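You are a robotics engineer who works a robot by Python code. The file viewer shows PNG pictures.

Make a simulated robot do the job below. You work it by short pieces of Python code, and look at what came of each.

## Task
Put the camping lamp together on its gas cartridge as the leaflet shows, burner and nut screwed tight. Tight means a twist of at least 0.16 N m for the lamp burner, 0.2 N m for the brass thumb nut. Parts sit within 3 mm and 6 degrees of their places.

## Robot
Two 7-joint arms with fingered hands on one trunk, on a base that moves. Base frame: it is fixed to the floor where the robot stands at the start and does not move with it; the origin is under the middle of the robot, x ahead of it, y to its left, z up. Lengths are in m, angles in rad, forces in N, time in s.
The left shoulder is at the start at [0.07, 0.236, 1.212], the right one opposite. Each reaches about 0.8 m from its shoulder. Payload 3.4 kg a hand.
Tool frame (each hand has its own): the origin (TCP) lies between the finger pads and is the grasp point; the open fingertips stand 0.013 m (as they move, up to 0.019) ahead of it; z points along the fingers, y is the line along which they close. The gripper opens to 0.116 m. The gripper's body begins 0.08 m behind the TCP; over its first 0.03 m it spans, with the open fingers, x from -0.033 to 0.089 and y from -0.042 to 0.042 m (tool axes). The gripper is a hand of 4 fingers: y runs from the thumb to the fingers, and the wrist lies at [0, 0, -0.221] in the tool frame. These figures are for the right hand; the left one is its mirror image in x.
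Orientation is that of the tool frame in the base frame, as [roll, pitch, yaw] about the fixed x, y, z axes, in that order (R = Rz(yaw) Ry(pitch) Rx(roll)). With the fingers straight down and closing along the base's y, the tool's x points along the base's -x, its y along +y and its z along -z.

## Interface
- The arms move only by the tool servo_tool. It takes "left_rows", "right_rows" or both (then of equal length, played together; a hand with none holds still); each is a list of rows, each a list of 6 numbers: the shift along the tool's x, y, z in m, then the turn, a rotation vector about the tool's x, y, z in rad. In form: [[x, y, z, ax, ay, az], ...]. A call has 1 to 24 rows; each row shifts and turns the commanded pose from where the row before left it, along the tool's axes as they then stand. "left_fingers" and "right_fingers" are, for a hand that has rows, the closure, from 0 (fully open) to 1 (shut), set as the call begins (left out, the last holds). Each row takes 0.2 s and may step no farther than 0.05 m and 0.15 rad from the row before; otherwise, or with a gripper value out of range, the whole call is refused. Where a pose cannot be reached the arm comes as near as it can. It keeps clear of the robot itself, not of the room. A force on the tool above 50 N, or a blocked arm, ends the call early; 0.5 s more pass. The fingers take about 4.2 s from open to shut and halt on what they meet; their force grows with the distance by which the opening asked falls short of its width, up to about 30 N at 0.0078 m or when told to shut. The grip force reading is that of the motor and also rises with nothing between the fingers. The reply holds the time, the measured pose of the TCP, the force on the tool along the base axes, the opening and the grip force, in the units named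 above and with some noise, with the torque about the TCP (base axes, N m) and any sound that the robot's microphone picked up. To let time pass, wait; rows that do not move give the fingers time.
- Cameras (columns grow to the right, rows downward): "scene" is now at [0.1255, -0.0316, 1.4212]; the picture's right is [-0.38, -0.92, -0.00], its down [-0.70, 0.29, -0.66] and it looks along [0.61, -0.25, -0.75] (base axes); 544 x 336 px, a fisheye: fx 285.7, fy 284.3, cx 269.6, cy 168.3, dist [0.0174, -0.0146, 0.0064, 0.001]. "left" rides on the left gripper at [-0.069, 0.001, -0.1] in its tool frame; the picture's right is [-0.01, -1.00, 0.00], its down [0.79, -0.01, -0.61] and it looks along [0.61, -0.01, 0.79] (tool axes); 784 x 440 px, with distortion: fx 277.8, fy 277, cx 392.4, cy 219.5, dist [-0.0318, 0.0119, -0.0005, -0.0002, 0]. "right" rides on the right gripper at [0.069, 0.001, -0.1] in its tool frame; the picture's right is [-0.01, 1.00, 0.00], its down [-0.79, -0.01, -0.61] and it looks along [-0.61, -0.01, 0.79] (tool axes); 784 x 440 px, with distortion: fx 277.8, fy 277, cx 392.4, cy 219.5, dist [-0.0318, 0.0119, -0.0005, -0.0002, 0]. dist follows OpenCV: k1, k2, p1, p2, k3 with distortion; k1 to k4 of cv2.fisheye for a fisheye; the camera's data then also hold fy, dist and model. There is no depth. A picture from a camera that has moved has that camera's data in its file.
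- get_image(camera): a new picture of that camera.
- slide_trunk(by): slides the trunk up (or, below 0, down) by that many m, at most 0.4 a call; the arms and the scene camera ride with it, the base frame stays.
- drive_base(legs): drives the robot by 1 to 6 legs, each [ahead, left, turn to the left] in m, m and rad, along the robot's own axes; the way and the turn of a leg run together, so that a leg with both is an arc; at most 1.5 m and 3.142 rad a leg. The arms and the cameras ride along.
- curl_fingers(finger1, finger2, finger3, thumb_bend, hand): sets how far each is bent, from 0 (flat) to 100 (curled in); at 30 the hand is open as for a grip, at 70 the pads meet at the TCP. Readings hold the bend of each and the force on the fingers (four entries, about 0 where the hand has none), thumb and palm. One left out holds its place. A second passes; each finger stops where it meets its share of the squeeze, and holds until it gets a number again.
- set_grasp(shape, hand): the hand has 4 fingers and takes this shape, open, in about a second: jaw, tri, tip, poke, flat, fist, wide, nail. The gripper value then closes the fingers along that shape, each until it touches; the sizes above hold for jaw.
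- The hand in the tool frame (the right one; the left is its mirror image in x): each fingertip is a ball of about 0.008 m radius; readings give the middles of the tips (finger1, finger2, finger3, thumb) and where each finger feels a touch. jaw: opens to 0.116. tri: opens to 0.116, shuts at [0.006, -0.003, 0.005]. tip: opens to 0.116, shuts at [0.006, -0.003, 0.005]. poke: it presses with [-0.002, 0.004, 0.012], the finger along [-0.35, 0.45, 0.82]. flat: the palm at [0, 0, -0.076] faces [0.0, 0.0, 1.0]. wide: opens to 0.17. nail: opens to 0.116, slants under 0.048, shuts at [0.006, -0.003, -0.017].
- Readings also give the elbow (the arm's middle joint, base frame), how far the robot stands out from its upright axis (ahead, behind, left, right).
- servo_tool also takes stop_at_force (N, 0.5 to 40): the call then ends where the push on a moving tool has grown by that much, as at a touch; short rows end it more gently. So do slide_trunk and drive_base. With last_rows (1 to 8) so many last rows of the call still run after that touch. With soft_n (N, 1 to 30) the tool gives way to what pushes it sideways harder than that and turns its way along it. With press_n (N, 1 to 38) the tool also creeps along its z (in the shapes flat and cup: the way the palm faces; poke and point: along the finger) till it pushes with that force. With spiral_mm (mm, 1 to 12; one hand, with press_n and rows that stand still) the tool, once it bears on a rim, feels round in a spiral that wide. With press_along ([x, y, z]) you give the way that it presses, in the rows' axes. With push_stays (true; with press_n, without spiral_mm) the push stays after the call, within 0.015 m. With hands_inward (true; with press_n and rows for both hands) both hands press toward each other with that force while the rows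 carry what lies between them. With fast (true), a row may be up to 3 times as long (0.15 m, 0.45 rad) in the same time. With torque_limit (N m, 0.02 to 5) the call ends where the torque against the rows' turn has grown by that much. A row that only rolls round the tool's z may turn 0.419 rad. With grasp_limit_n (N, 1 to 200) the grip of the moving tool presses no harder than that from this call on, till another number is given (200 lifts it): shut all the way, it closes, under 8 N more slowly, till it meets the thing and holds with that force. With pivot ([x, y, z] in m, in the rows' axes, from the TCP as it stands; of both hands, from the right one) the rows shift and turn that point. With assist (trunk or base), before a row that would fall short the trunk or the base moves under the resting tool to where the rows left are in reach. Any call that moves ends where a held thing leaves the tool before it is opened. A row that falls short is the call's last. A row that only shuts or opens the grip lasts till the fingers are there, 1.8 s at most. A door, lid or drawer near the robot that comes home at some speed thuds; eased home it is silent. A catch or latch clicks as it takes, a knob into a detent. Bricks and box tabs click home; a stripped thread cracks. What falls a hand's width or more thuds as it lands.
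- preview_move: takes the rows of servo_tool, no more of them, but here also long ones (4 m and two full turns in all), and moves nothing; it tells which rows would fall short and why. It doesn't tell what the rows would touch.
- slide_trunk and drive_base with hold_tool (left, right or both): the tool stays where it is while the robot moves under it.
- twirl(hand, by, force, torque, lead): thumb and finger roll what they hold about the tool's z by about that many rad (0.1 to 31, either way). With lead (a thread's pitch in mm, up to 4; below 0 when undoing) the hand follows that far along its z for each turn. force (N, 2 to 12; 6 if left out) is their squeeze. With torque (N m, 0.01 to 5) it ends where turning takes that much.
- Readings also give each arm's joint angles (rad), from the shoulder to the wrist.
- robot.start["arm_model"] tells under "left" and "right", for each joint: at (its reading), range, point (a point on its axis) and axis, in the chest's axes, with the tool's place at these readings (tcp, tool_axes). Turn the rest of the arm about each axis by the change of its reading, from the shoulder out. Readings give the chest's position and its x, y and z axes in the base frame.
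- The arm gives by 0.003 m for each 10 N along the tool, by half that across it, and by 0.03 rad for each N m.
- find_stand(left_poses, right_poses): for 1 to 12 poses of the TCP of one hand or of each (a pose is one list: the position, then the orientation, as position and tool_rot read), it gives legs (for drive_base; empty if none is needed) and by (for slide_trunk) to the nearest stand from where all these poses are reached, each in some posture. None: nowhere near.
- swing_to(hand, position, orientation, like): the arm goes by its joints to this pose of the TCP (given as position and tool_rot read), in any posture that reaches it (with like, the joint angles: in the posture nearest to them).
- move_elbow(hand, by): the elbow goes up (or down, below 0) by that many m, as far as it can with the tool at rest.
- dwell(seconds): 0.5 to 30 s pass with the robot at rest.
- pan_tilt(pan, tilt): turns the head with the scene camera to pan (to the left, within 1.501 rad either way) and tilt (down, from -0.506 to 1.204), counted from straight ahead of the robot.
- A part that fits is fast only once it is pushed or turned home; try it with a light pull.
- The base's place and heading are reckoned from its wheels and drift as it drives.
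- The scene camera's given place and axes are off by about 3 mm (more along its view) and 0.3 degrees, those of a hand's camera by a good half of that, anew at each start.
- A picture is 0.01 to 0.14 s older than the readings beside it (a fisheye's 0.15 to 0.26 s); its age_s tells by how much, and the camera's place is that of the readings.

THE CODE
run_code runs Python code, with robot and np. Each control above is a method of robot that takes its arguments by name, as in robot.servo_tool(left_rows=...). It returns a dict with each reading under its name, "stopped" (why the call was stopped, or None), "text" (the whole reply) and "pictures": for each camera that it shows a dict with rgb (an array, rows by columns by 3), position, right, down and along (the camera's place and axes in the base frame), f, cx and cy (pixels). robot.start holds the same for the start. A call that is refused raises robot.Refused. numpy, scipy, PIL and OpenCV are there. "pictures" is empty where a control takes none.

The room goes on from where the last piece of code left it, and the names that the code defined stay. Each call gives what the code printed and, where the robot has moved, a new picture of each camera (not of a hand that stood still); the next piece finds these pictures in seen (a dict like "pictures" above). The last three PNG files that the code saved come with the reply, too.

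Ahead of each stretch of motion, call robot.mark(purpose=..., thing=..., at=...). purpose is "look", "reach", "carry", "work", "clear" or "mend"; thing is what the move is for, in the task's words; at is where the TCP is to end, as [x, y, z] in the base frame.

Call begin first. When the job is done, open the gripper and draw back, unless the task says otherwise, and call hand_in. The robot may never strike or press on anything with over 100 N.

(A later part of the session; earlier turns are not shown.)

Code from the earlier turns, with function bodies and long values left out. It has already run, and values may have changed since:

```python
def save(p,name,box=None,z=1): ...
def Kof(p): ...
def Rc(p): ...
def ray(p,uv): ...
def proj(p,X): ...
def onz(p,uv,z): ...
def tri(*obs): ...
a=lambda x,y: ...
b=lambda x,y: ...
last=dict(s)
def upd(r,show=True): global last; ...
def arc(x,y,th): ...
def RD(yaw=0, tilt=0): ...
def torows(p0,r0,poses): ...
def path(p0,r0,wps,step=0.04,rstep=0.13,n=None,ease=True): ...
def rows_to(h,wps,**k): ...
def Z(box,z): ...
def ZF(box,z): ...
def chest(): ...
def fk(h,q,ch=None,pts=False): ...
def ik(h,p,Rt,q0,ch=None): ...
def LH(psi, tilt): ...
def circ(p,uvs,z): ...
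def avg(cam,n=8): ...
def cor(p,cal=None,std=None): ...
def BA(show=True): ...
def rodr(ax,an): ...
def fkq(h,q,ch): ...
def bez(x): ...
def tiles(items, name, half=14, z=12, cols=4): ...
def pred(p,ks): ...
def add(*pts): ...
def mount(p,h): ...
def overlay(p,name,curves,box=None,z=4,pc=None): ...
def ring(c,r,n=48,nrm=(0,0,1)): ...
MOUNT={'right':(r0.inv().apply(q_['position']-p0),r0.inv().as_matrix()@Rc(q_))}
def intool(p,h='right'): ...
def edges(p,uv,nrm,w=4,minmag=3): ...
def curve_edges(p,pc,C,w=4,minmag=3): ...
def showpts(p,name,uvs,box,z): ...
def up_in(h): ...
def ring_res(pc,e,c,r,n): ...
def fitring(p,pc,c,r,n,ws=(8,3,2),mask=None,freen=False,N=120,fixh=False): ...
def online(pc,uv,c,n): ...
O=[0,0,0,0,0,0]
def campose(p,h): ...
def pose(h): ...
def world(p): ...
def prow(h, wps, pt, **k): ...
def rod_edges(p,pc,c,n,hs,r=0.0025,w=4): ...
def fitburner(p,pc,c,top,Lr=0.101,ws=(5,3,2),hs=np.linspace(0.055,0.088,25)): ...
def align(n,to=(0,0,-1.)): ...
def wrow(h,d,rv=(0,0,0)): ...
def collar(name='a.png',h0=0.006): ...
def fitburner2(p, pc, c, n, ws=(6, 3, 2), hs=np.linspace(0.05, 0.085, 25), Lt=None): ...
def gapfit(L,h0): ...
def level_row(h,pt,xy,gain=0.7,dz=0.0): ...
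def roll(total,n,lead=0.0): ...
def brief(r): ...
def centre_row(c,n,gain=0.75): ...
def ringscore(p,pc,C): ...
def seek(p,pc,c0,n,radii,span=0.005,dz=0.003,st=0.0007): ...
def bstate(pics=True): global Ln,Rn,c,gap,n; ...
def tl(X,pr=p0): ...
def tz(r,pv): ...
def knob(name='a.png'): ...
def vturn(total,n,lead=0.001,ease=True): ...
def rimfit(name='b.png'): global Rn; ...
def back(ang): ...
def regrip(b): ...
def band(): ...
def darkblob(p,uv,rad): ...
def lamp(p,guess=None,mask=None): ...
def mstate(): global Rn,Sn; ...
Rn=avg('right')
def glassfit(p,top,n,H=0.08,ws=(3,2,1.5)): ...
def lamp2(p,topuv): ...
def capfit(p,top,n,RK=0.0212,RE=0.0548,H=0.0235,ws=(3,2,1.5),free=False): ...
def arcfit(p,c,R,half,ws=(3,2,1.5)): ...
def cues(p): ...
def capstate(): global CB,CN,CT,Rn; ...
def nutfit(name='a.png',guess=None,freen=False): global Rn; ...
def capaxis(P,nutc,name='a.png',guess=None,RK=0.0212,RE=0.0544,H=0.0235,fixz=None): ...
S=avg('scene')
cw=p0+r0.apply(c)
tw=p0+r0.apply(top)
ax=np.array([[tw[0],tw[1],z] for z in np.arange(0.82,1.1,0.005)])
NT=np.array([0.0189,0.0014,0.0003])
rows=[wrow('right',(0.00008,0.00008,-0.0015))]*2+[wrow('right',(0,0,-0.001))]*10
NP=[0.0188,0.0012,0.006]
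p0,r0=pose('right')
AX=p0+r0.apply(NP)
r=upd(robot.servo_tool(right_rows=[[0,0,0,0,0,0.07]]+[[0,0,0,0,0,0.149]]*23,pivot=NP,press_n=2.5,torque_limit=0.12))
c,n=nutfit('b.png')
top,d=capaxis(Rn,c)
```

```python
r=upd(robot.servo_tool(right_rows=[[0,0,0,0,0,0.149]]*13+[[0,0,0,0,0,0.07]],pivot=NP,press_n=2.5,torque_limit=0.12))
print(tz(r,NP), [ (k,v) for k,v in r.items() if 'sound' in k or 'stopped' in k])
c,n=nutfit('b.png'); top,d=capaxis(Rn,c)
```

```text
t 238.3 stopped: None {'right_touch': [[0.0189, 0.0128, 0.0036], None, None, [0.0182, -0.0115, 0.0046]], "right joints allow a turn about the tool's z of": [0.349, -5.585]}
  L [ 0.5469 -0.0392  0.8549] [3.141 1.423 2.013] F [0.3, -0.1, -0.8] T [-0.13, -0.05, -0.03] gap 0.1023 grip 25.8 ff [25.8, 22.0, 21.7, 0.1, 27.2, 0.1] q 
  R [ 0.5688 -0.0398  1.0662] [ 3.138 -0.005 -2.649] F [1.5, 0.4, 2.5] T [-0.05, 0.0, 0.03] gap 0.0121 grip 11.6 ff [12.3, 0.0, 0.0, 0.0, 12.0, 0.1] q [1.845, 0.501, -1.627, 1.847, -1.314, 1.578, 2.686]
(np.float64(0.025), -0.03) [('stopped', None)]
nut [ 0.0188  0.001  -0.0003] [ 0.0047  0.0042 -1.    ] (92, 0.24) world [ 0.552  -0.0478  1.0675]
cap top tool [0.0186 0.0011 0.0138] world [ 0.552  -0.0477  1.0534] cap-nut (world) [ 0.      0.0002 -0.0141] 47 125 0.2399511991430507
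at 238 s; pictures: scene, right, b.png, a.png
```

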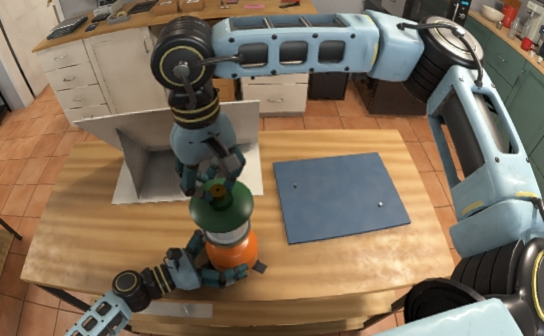

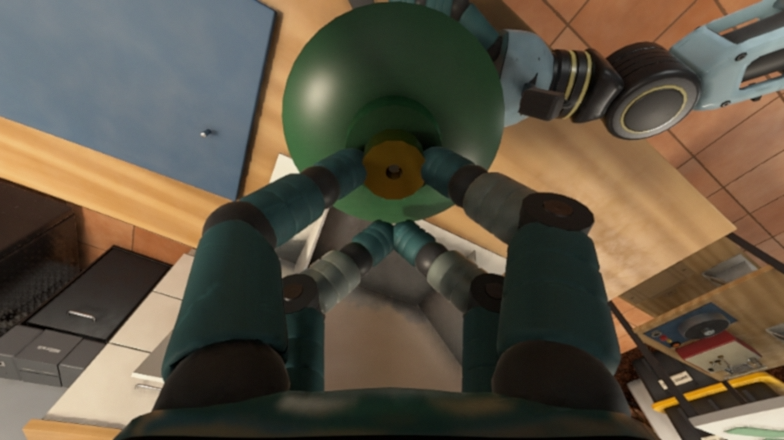

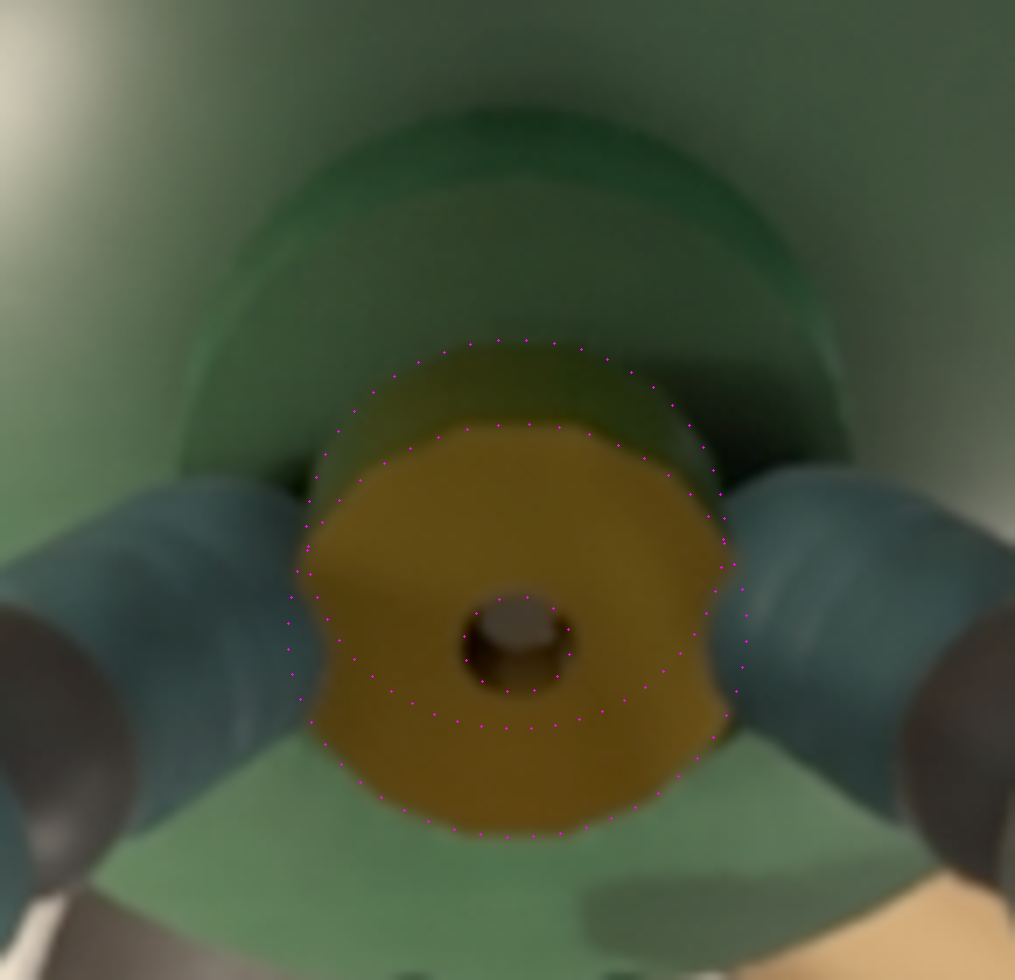

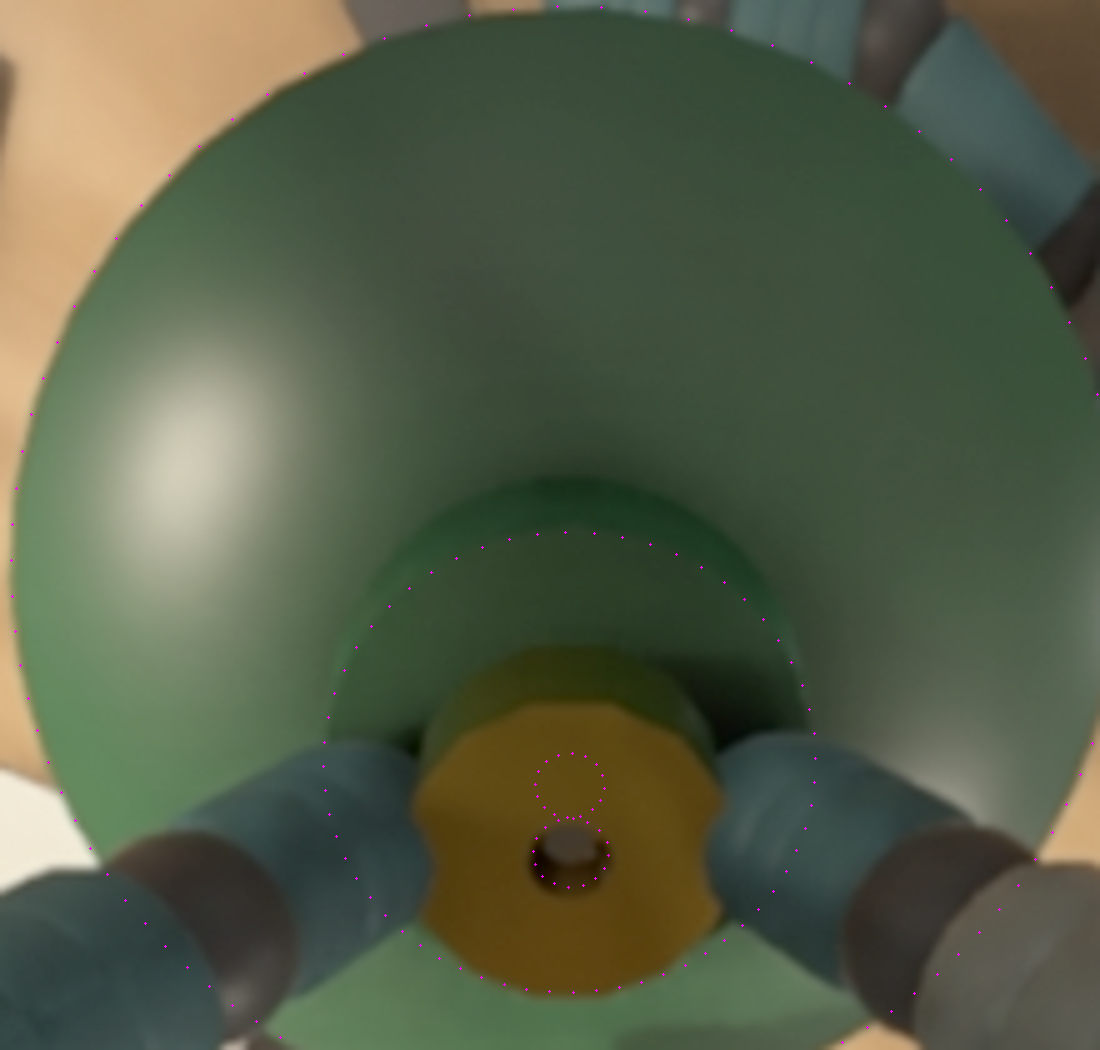

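```python
robot.mark(purpose='reach',thing='brass thumb nut',at=[float(x) for x in AX-RD(5.95).apply(NP)])
rows=[[0,0,-0.0005,0,0,0],[0,0,-0.0005,0,0,0],[0,0,-0.0009,0,0,0]]+roll(-5.45,14)
r=upd(robot.servo_tool(right_rows=rows,right_fingers=0.65,pivot=NP,fast=True))
c,n=nutfit('b.png',guess=NT+[0,0,0.001]); top,d=capaxis(Rn,c); print(r['right_fingertips'])
```

```text
t 243.2 stopped: None {"right joints allow a turn about the tool's z of": [5.76, -0.175]}
  L [ 0.5469 -0.0392  0.855 ] [-3.13   1.423  2.03 ] F [0.1, -0.4, -0.4] T [-0.09, 0.02, 0.0] gap 0.1023 grip 24.8 ff [25.4, 22.3, 21.4, 0.1, 27.3, 0.1] q 
  R [ 0.5704 -0.0561  1.0657] [3.141 0.001 2.799] F [-0.1, -0.1, -0.1] T [-0.05, 0.0, -0.01] gap 0.0404 grip 0.1 ff [0.0, 0.0, 0.1, 0.0, 0.0, 0.0] q [1.593, 0.539, -1.353, 1.895, -1.48, 1.78, -2.735]
nut [ 0.0195  0.0013 -0.0005] [-0.0012  0.0016 -1.    ] (111, 0.24) world [ 0.551  -0.0485  1.0678]
cap top tool [0.0193 0.0013 0.0138] world [ 0.5512 -0.0486  1.0535] cap-nut (world) [ 0.0003 -0.0001 -0.0143] 49 119 0.18513809643754903
[[0.0192, 0.0288, 0.005], [-0.0182, 0.0275, 0.0051], [-0.0202, -0.0279, 0.0042], [0.018, -0.0298, 0.0048]]
at 243 s; pictures: scene, right, b.png, a.png
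```

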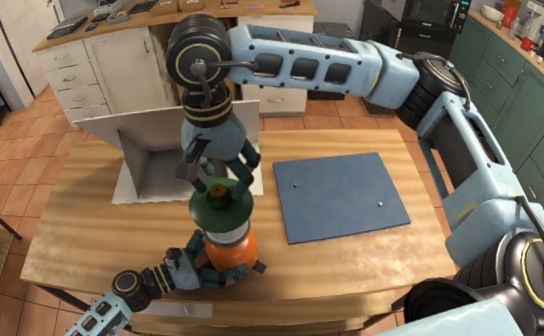

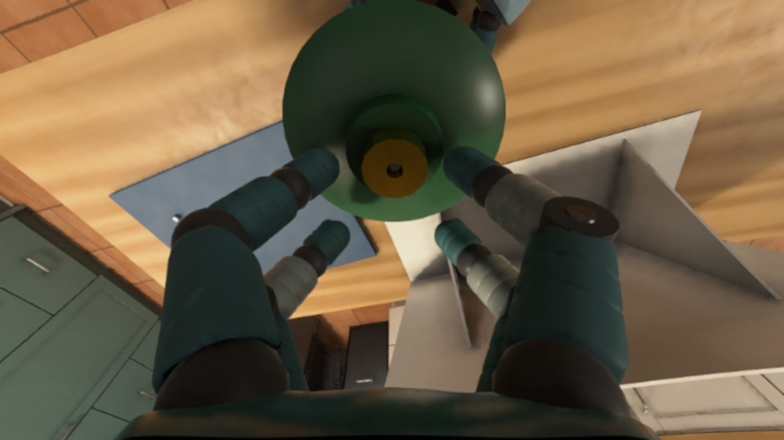

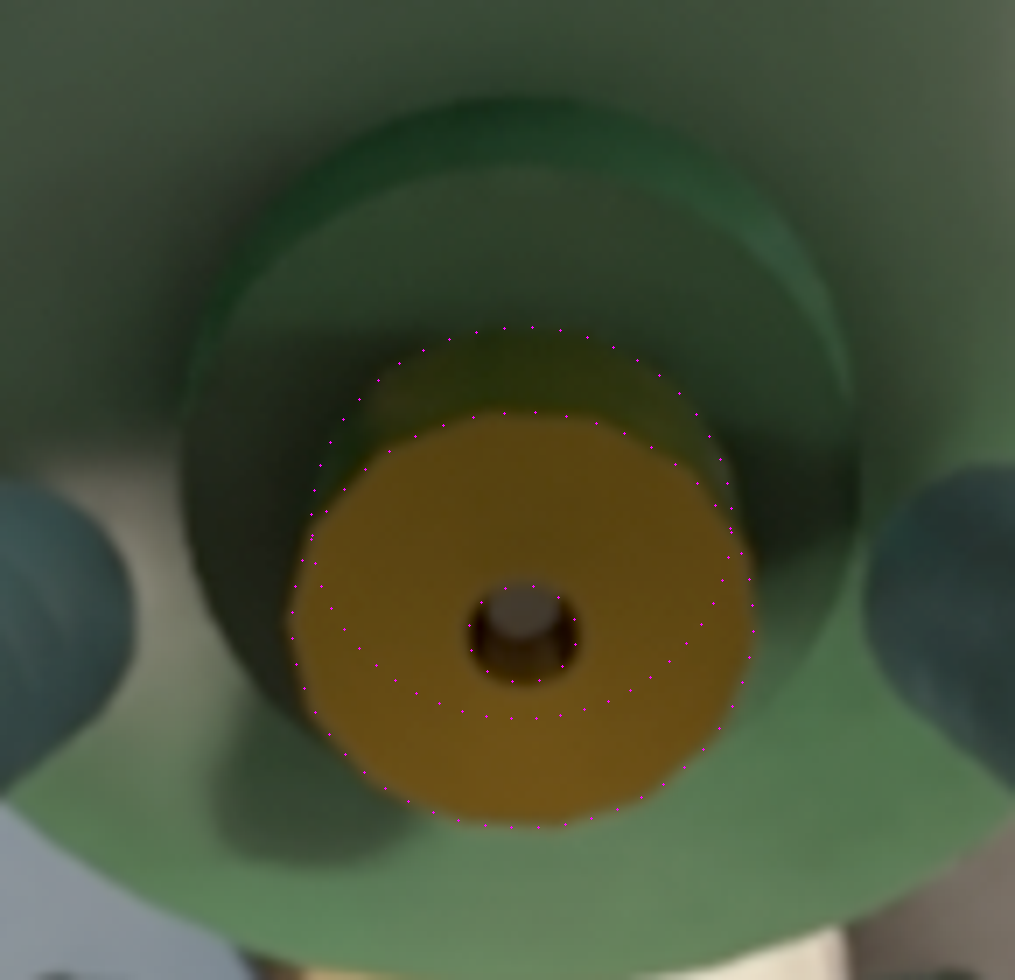

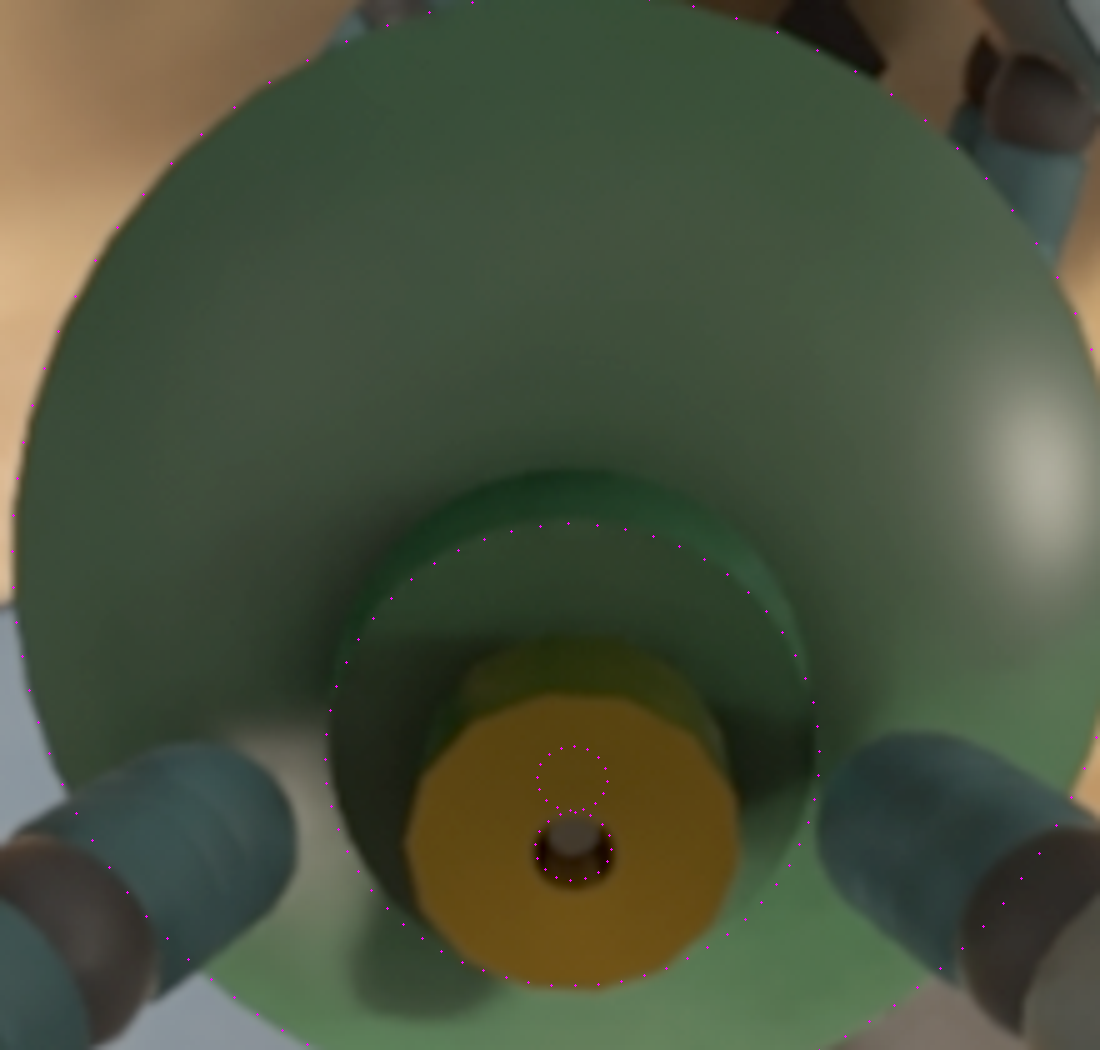

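```python
r=upd(robot.servo_tool(right_rows=[[0.0006,0.0011,-0.0011,0,0,0],O,O,O,O],right_fingers=1.0,grasp_limit_n=26))
c,n=nutfit('b.png',guess=[0.019,0.0002,0.0006]); top,d=capaxis(Rn,c); print(r['right_fingertips'], r.get('right_mean force'))
```

```text
t 244.9 stopped: None {'left_mean force': [-0.17, -0.43, -0.34], 'right_mean force': [0.0, -0.02, 0.01], 'right_touch': [[0.0191, 0.0132, 0.0056], None, None, [0.0193, -0.011, 0.005]], "right joints allow a turn about the tool's z of": [5.76, -0.175]}
  L [ 0.5469 -0.0392  0.855 ] [-3.13   1.423  2.03 ] F [-0.9, -0.5, -0.2] T [-0.12, -0.01, -0.01] gap 0.1023 grip 24.1 ff [25.5, 22.3, 21.4, 0.0, 27.2, 0.0] q 
  R [ 0.5697 -0.0544  1.068 ] [3.141 0.001 2.797] F [-0.1, -0.4, -0.3] T [-0.02, 0.03, 0.02] gap 0.0127 grip 8.9 ff [0.7, 0.0, 0.1, 0.0, 0.8, 0.0] q [1.595, 0.536, -1.351, 1.892, -1.478, 1.782, -2.733]
nut [0.0194 0.0008 0.001 ] [-0.0004  0.0018 -1.    ] (93, 0.22) world [ 0.5525 -0.0481  1.0675]
cap top tool [0.0192 0.0007 0.0155] world [ 0.5526 -0.0482  1.053 ] cap-nut (world) [ 0.0001 -0.0001 -0.0145] 49 117 0.23470086953339142
[[0.0197, 0.0199, 0.0048], [-0.0191, 0.009, 0.0048], [-0.02, -0.0075, 0.0054], [0.0192, -0.0179, 0.004]] [0.0, -0.02, 0.01]
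at 245 s; pictures: scene, right, b.png, a.png
```

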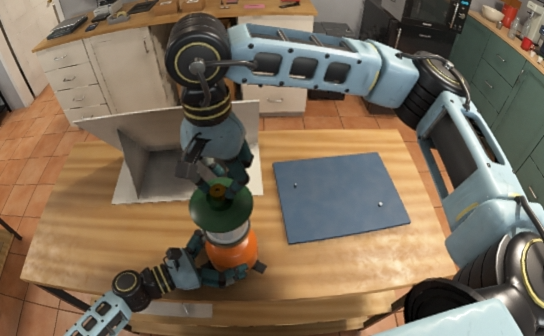

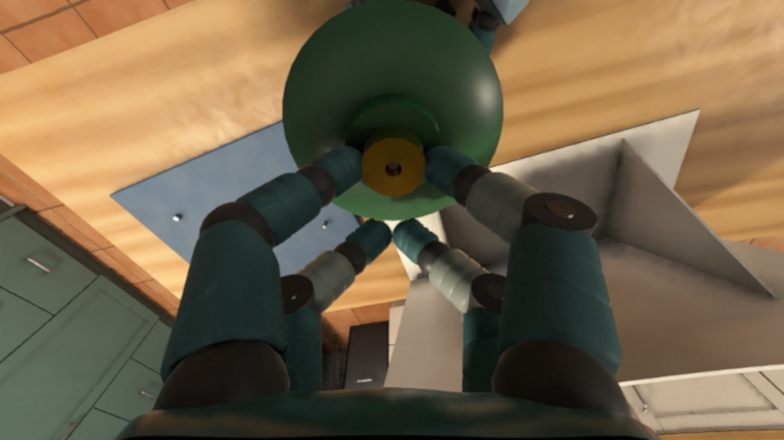

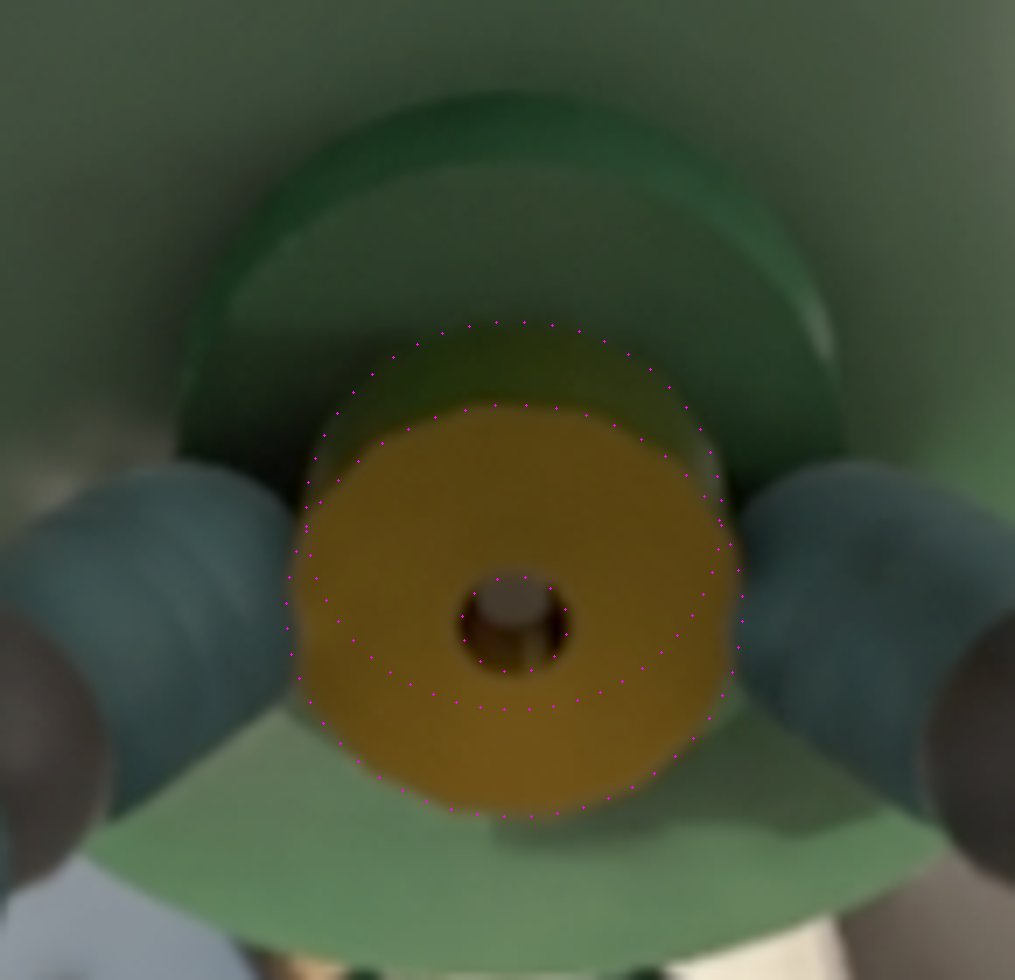

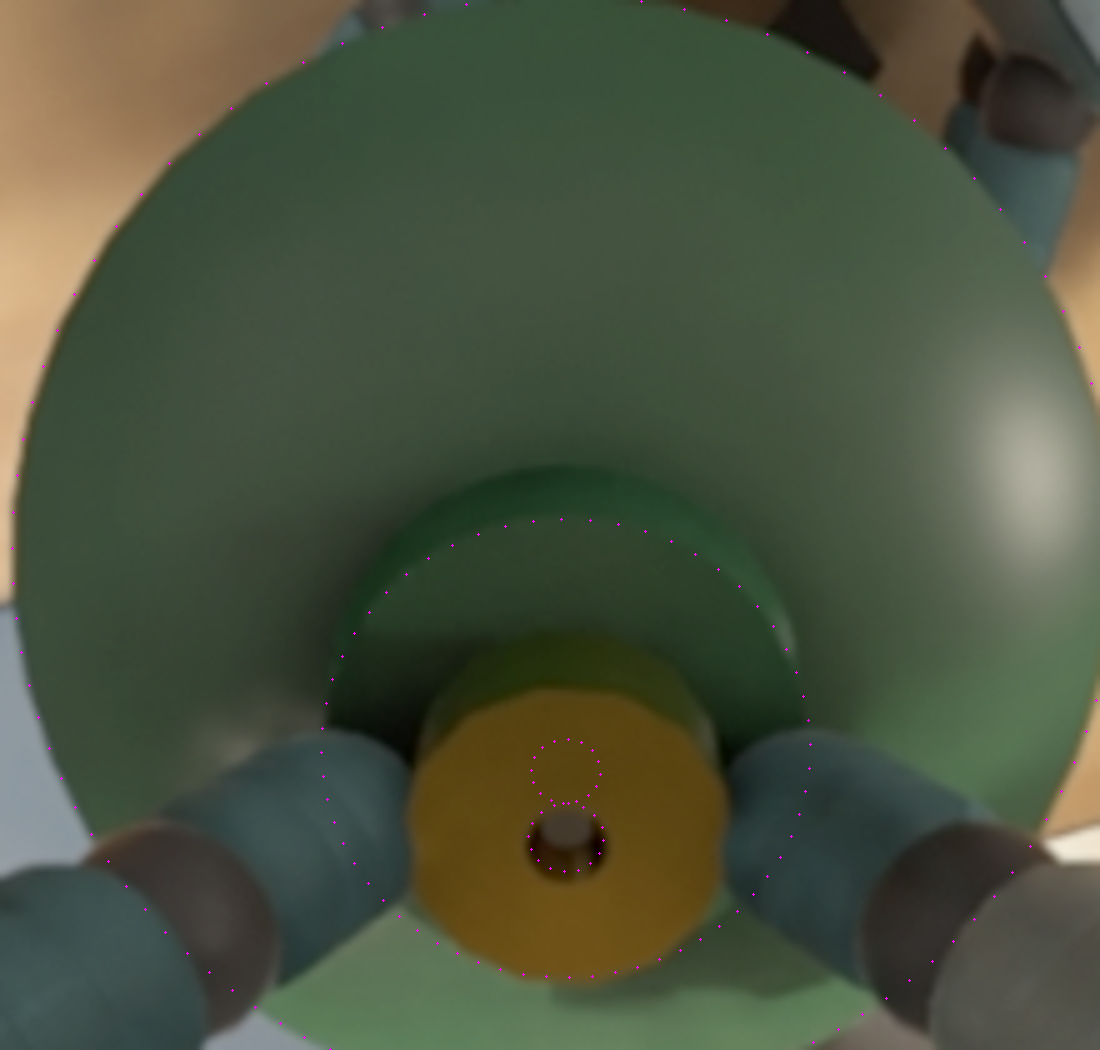

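```python
NP=[0.0191,0.0008,0.006]
robot.mark(purpose='work',thing='brass thumb nut',at=[float(x) for x in AX-RD(0.45).apply(NP)-[0,0,0.002]])
r=upd(robot.servo_tool(right_rows=[O,[0,0,0,0,0,0.05]]+[[0,0,0,0,0,0.149]]*22,pivot=NP,press_n=2,torque_limit=0.13))
print(tz(r,NP), [ (k,v) for k,v in r.items() if 'sound' in k or 'stopped' in k])
c,n=nutfit('b.png',guess=[0.019,0.0008,0.0006]); top,d=capaxis(Rn,c)
```

```text
t 250.3 stopped: None {'right_touch': [[0.0179, 0.0133, 0.004], None, None, [0.019, -0.0116, 0.0036]], "right joints allow a turn about the tool's z of": [2.269, -3.665]}
  L [ 0.5468 -0.0391  0.855 ] [-3.133  1.422  2.024] F [-0.9, 0.5, -0.3] T [-0.12, 0.02, 0.0] gap 0.1023 grip 25.2 ff [25.1, 22.1, 21.4, 0.0, 27.5, 0.1] q 
  R [ 0.5352 -0.0376  1.0666] [-3.139  0.    -0.526] F [2.5, 0.7, 1.2] T [-0.02, 0.0, 0.04] gap 0.0135 grip 26.0 ff [25.4, 0.0, 0.0, 0.0, 25.8, 0.1] q [1.674, 0.483, -1.429, 1.948, -1.417, 1.709, 0.705]
(np.float64(0.003), 0.0) [('stopped', None)]
nut [ 0.0196  0.0011 -0.0005] [-0.0028 -0.0012 -1.    ] (92, 0.22) world [ 0.5509 -0.0489  1.0657]
cap top tool [0.019  0.0012 0.0137] world [ 0.5503 -0.0486  1.0515] cap-nut (world) [-0.0006  0.0003 -0.0143] 48 119 0.24705886333141266
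at 250 s; pictures: scene, right, b.png, a.png
```

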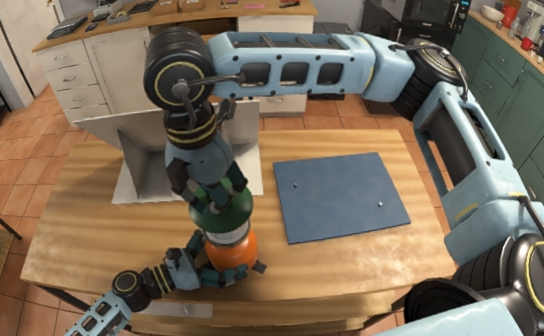

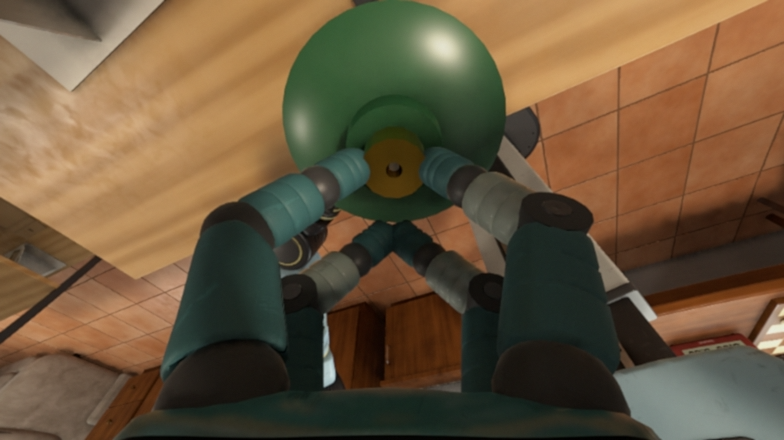

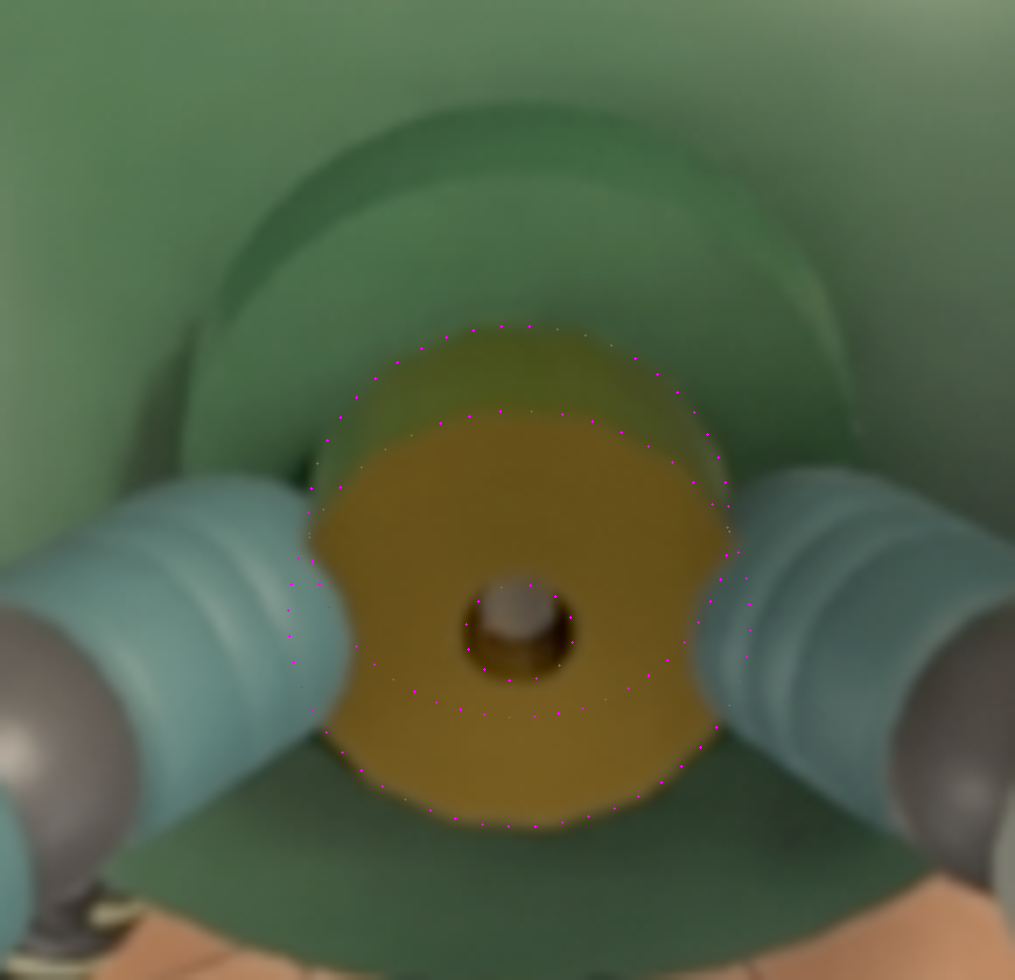

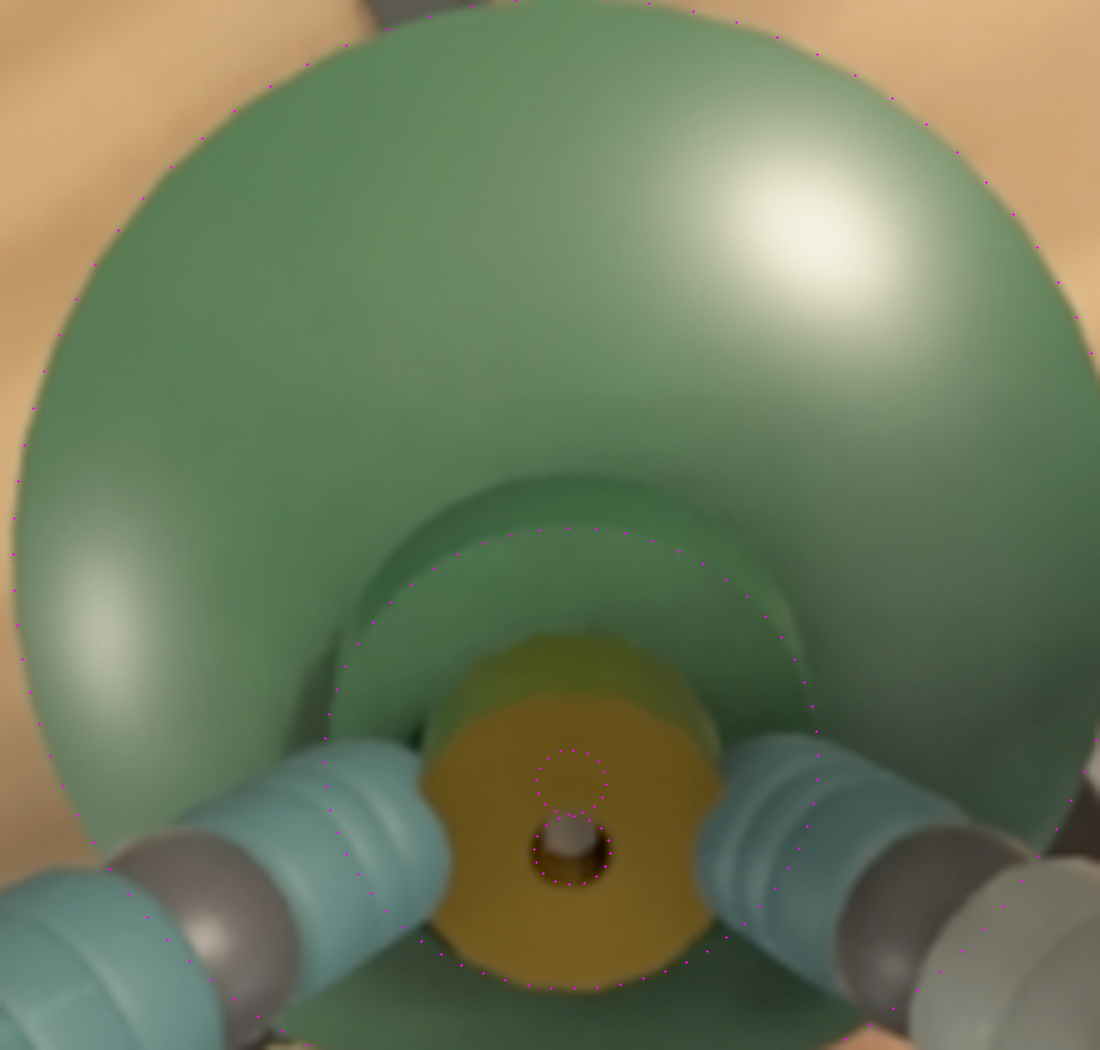

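```python
r=upd(robot.servo_tool(right_rows=[[0,0,0.00002,0,0,0.149]]*14+[[0,0,0,0,0,0.06]],pivot=NP,torque_limit=0.13))
print(tz(r,NP), [ (k,v) for k,v in r.items() if 'sound' in k or 'stopped' in k])
c,n=nutfit('b.png',guess=[0.019,0.0008,0.0]); top,d=capaxis(Rn,c); print(r['right_fingertips'])
```

```text
t 254.0 stopped: None {'right_touch': [[0.0187, 0.0124, 0.0037], None, None, [0.0198, -0.0116, 0.0046]], "right joints allow a turn about the tool's z of": [0.873, -5.76]}
  L [ 0.5467 -0.0389  0.8549] [3.141 1.423 2.013] F [-1.5, -0.8, -0.9] T [-0.1, -0.05, -0.04] gap 0.1023 grip 25.4 ff [25.3, 21.9, 22.0, 0.0, 26.9, 0.0] q 
  R [ 0.569  -0.0394  1.0664] [-3.14  -0.002 -2.671] F [1.2, -0.6, 1.9] T [0.04, 0.04, 0.02] gap 0.0136 grip 25.7 ff [25.8, 0.0, 0.0, 0.0, 26.7, 0.1] q [1.772, 0.501, -1.546, 1.848, -1.37, 1.637, 2.726]
(np.float64(0.0), -0.04) [('stopped', None)]
nut [0.0191 0.001  0.0002] [ 0.0009  0.0003 -1.    ] (81, 0.24) world [ 0.5529 -0.05    1.0664]
cap top tool [0.0191 0.0011 0.0133] world [ 0.5529 -0.0499  1.0532] cap-nut (world) [-0.      0.0001 -0.0131] 46 122 0.2706237570846692
[[0.0187, 0.0177, 0.0045], [-0.0194, 0.0049, 0.003], [-0.0185, -0.0053, 0.0031], [0.0189, -0.0156, 0.0042]]
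at 254 s; pictures: scene, right, b.png, a.png
```

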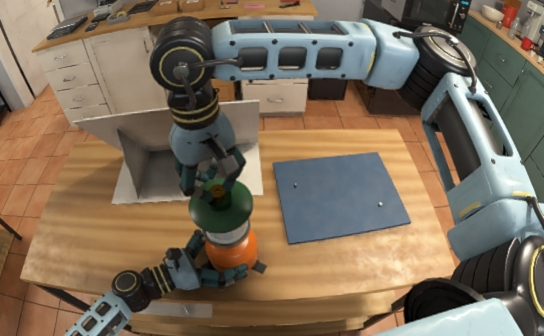

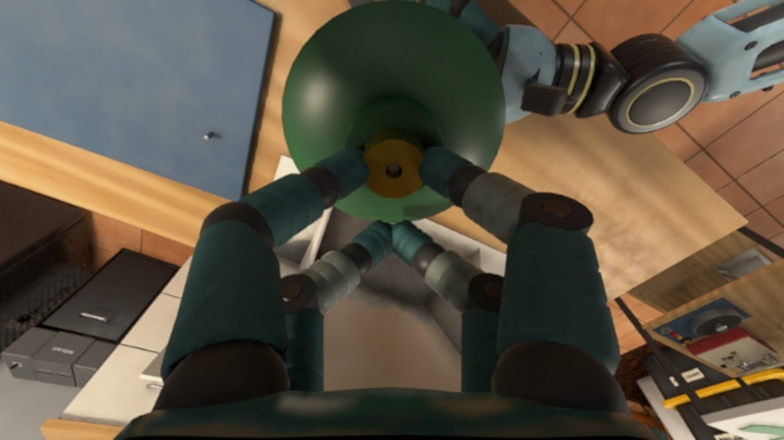

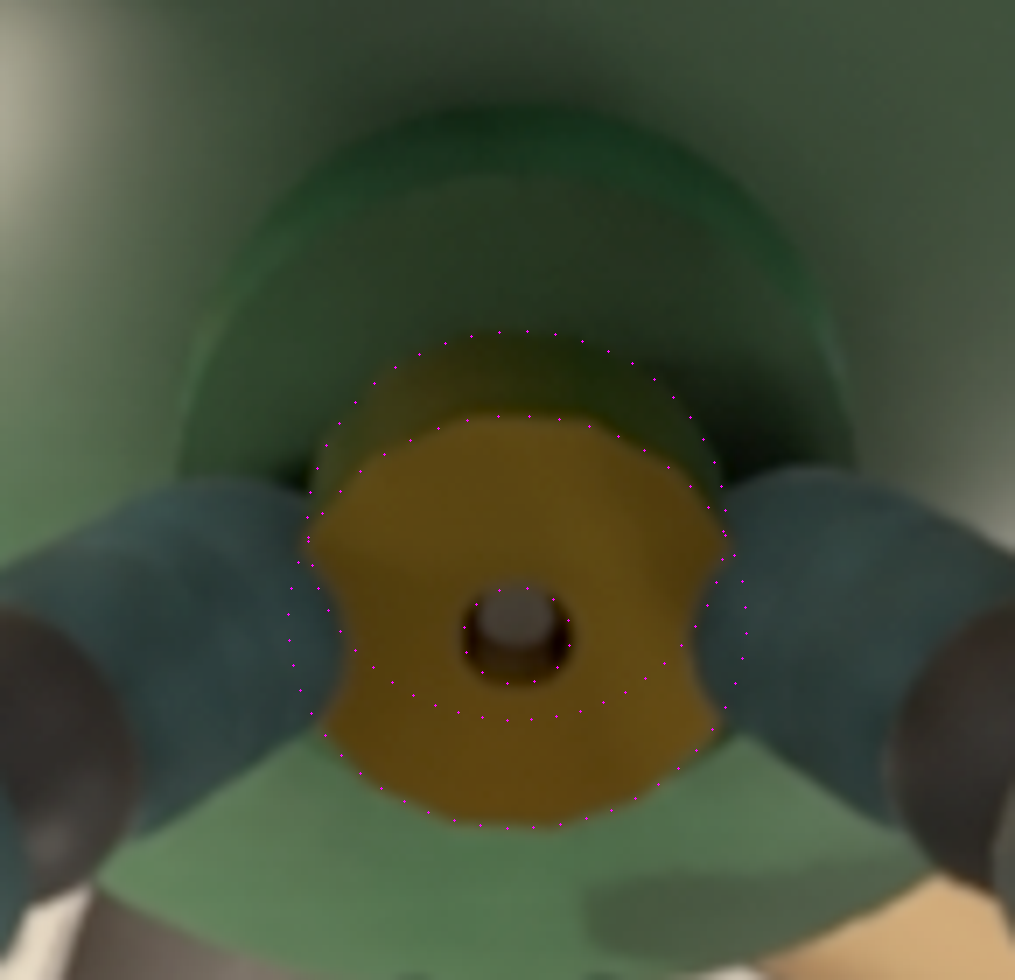

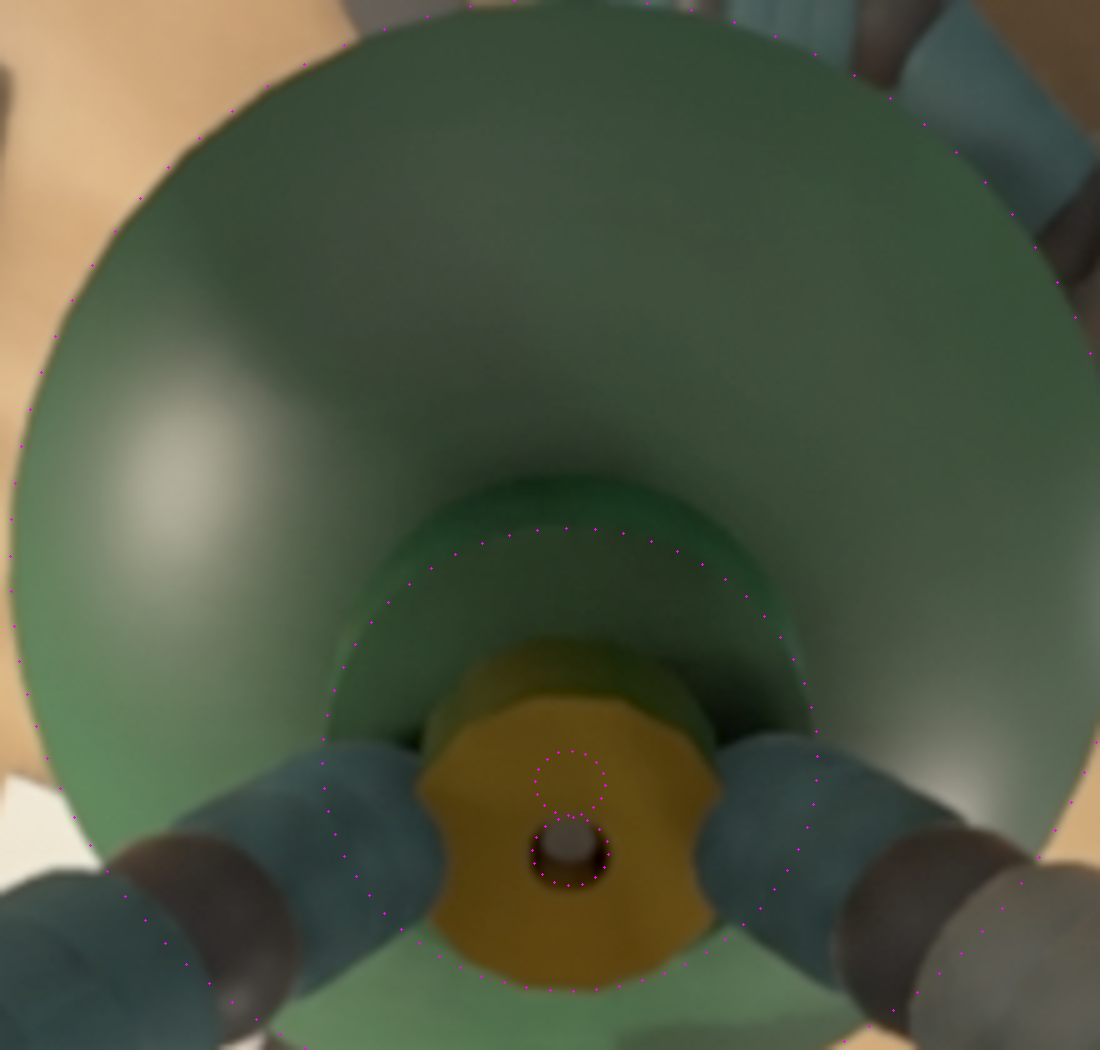

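```python
robot.mark(purpose='reach',thing='brass thumb nut',at=[float(x) for x in AX-RD(5.95).apply(NP)-[0,0,0.002]])
rows=[[0,0,-0.0002,0,0,0],[0,0,-0.0002,0,0,0],[0,0,-0.0006,0,0,0]]+roll(-5.47,14,lead=0.0012)
r=upd(robot.servo_tool(right_rows=rows,right_fingers=0.66,pivot=NP,fast=True))
c,n=nutfit('b.png',guess=NT+[0,0,0.001]); top,d=capaxis(Rn,c); print(r['right_fingertips'])
```

```text
t 258.9 stopped: None {"right joints allow a turn about the tool's z of": [5.76, -0.175]}
  L [ 0.5467 -0.0389  0.8549] [3.141 1.423 2.013] F [-1.0, 0.1, -0.7] T [-0.07, -0.09, 0.01] gap 0.1023 grip 25.4 ff [25.3, 22.0, 22.0, 0.1, 26.9, 0.1] q 
  R [ 0.5688 -0.0534  1.068 ] [-3.141  0.002  2.796] F [0.0, -0.8, 0.0] T [-0.02, 0.02, -0.02] gap 0.0407 grip 0.0 ff [0.0, 0.0, 0.0, 0.1, 0.0, 0.0] q [1.616, 0.536, -1.372, 1.892, -1.464, 1.768, -2.728]
nut [0.0189 0.0002 0.0012] [-0.0017  0.0027 -1.    ] (100, 0.22) world [ 0.5516 -0.0475  1.0679]
cap top tool [0.0186 0.0003 0.0149] world [ 0.5519 -0.0475  1.0542] cap-nut (world) [ 0.0003 -0.     -0.0137] 48 124 0.13741181035115962
[[0.0188, 0.0282, 0.0046], [-0.0194, 0.0281, 0.0051], [-0.0193, -0.0284, 0.006], [0.0173, -0.0277, 0.0036]]
at 259 s; pictures: scene, right, b.png, a.png
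```

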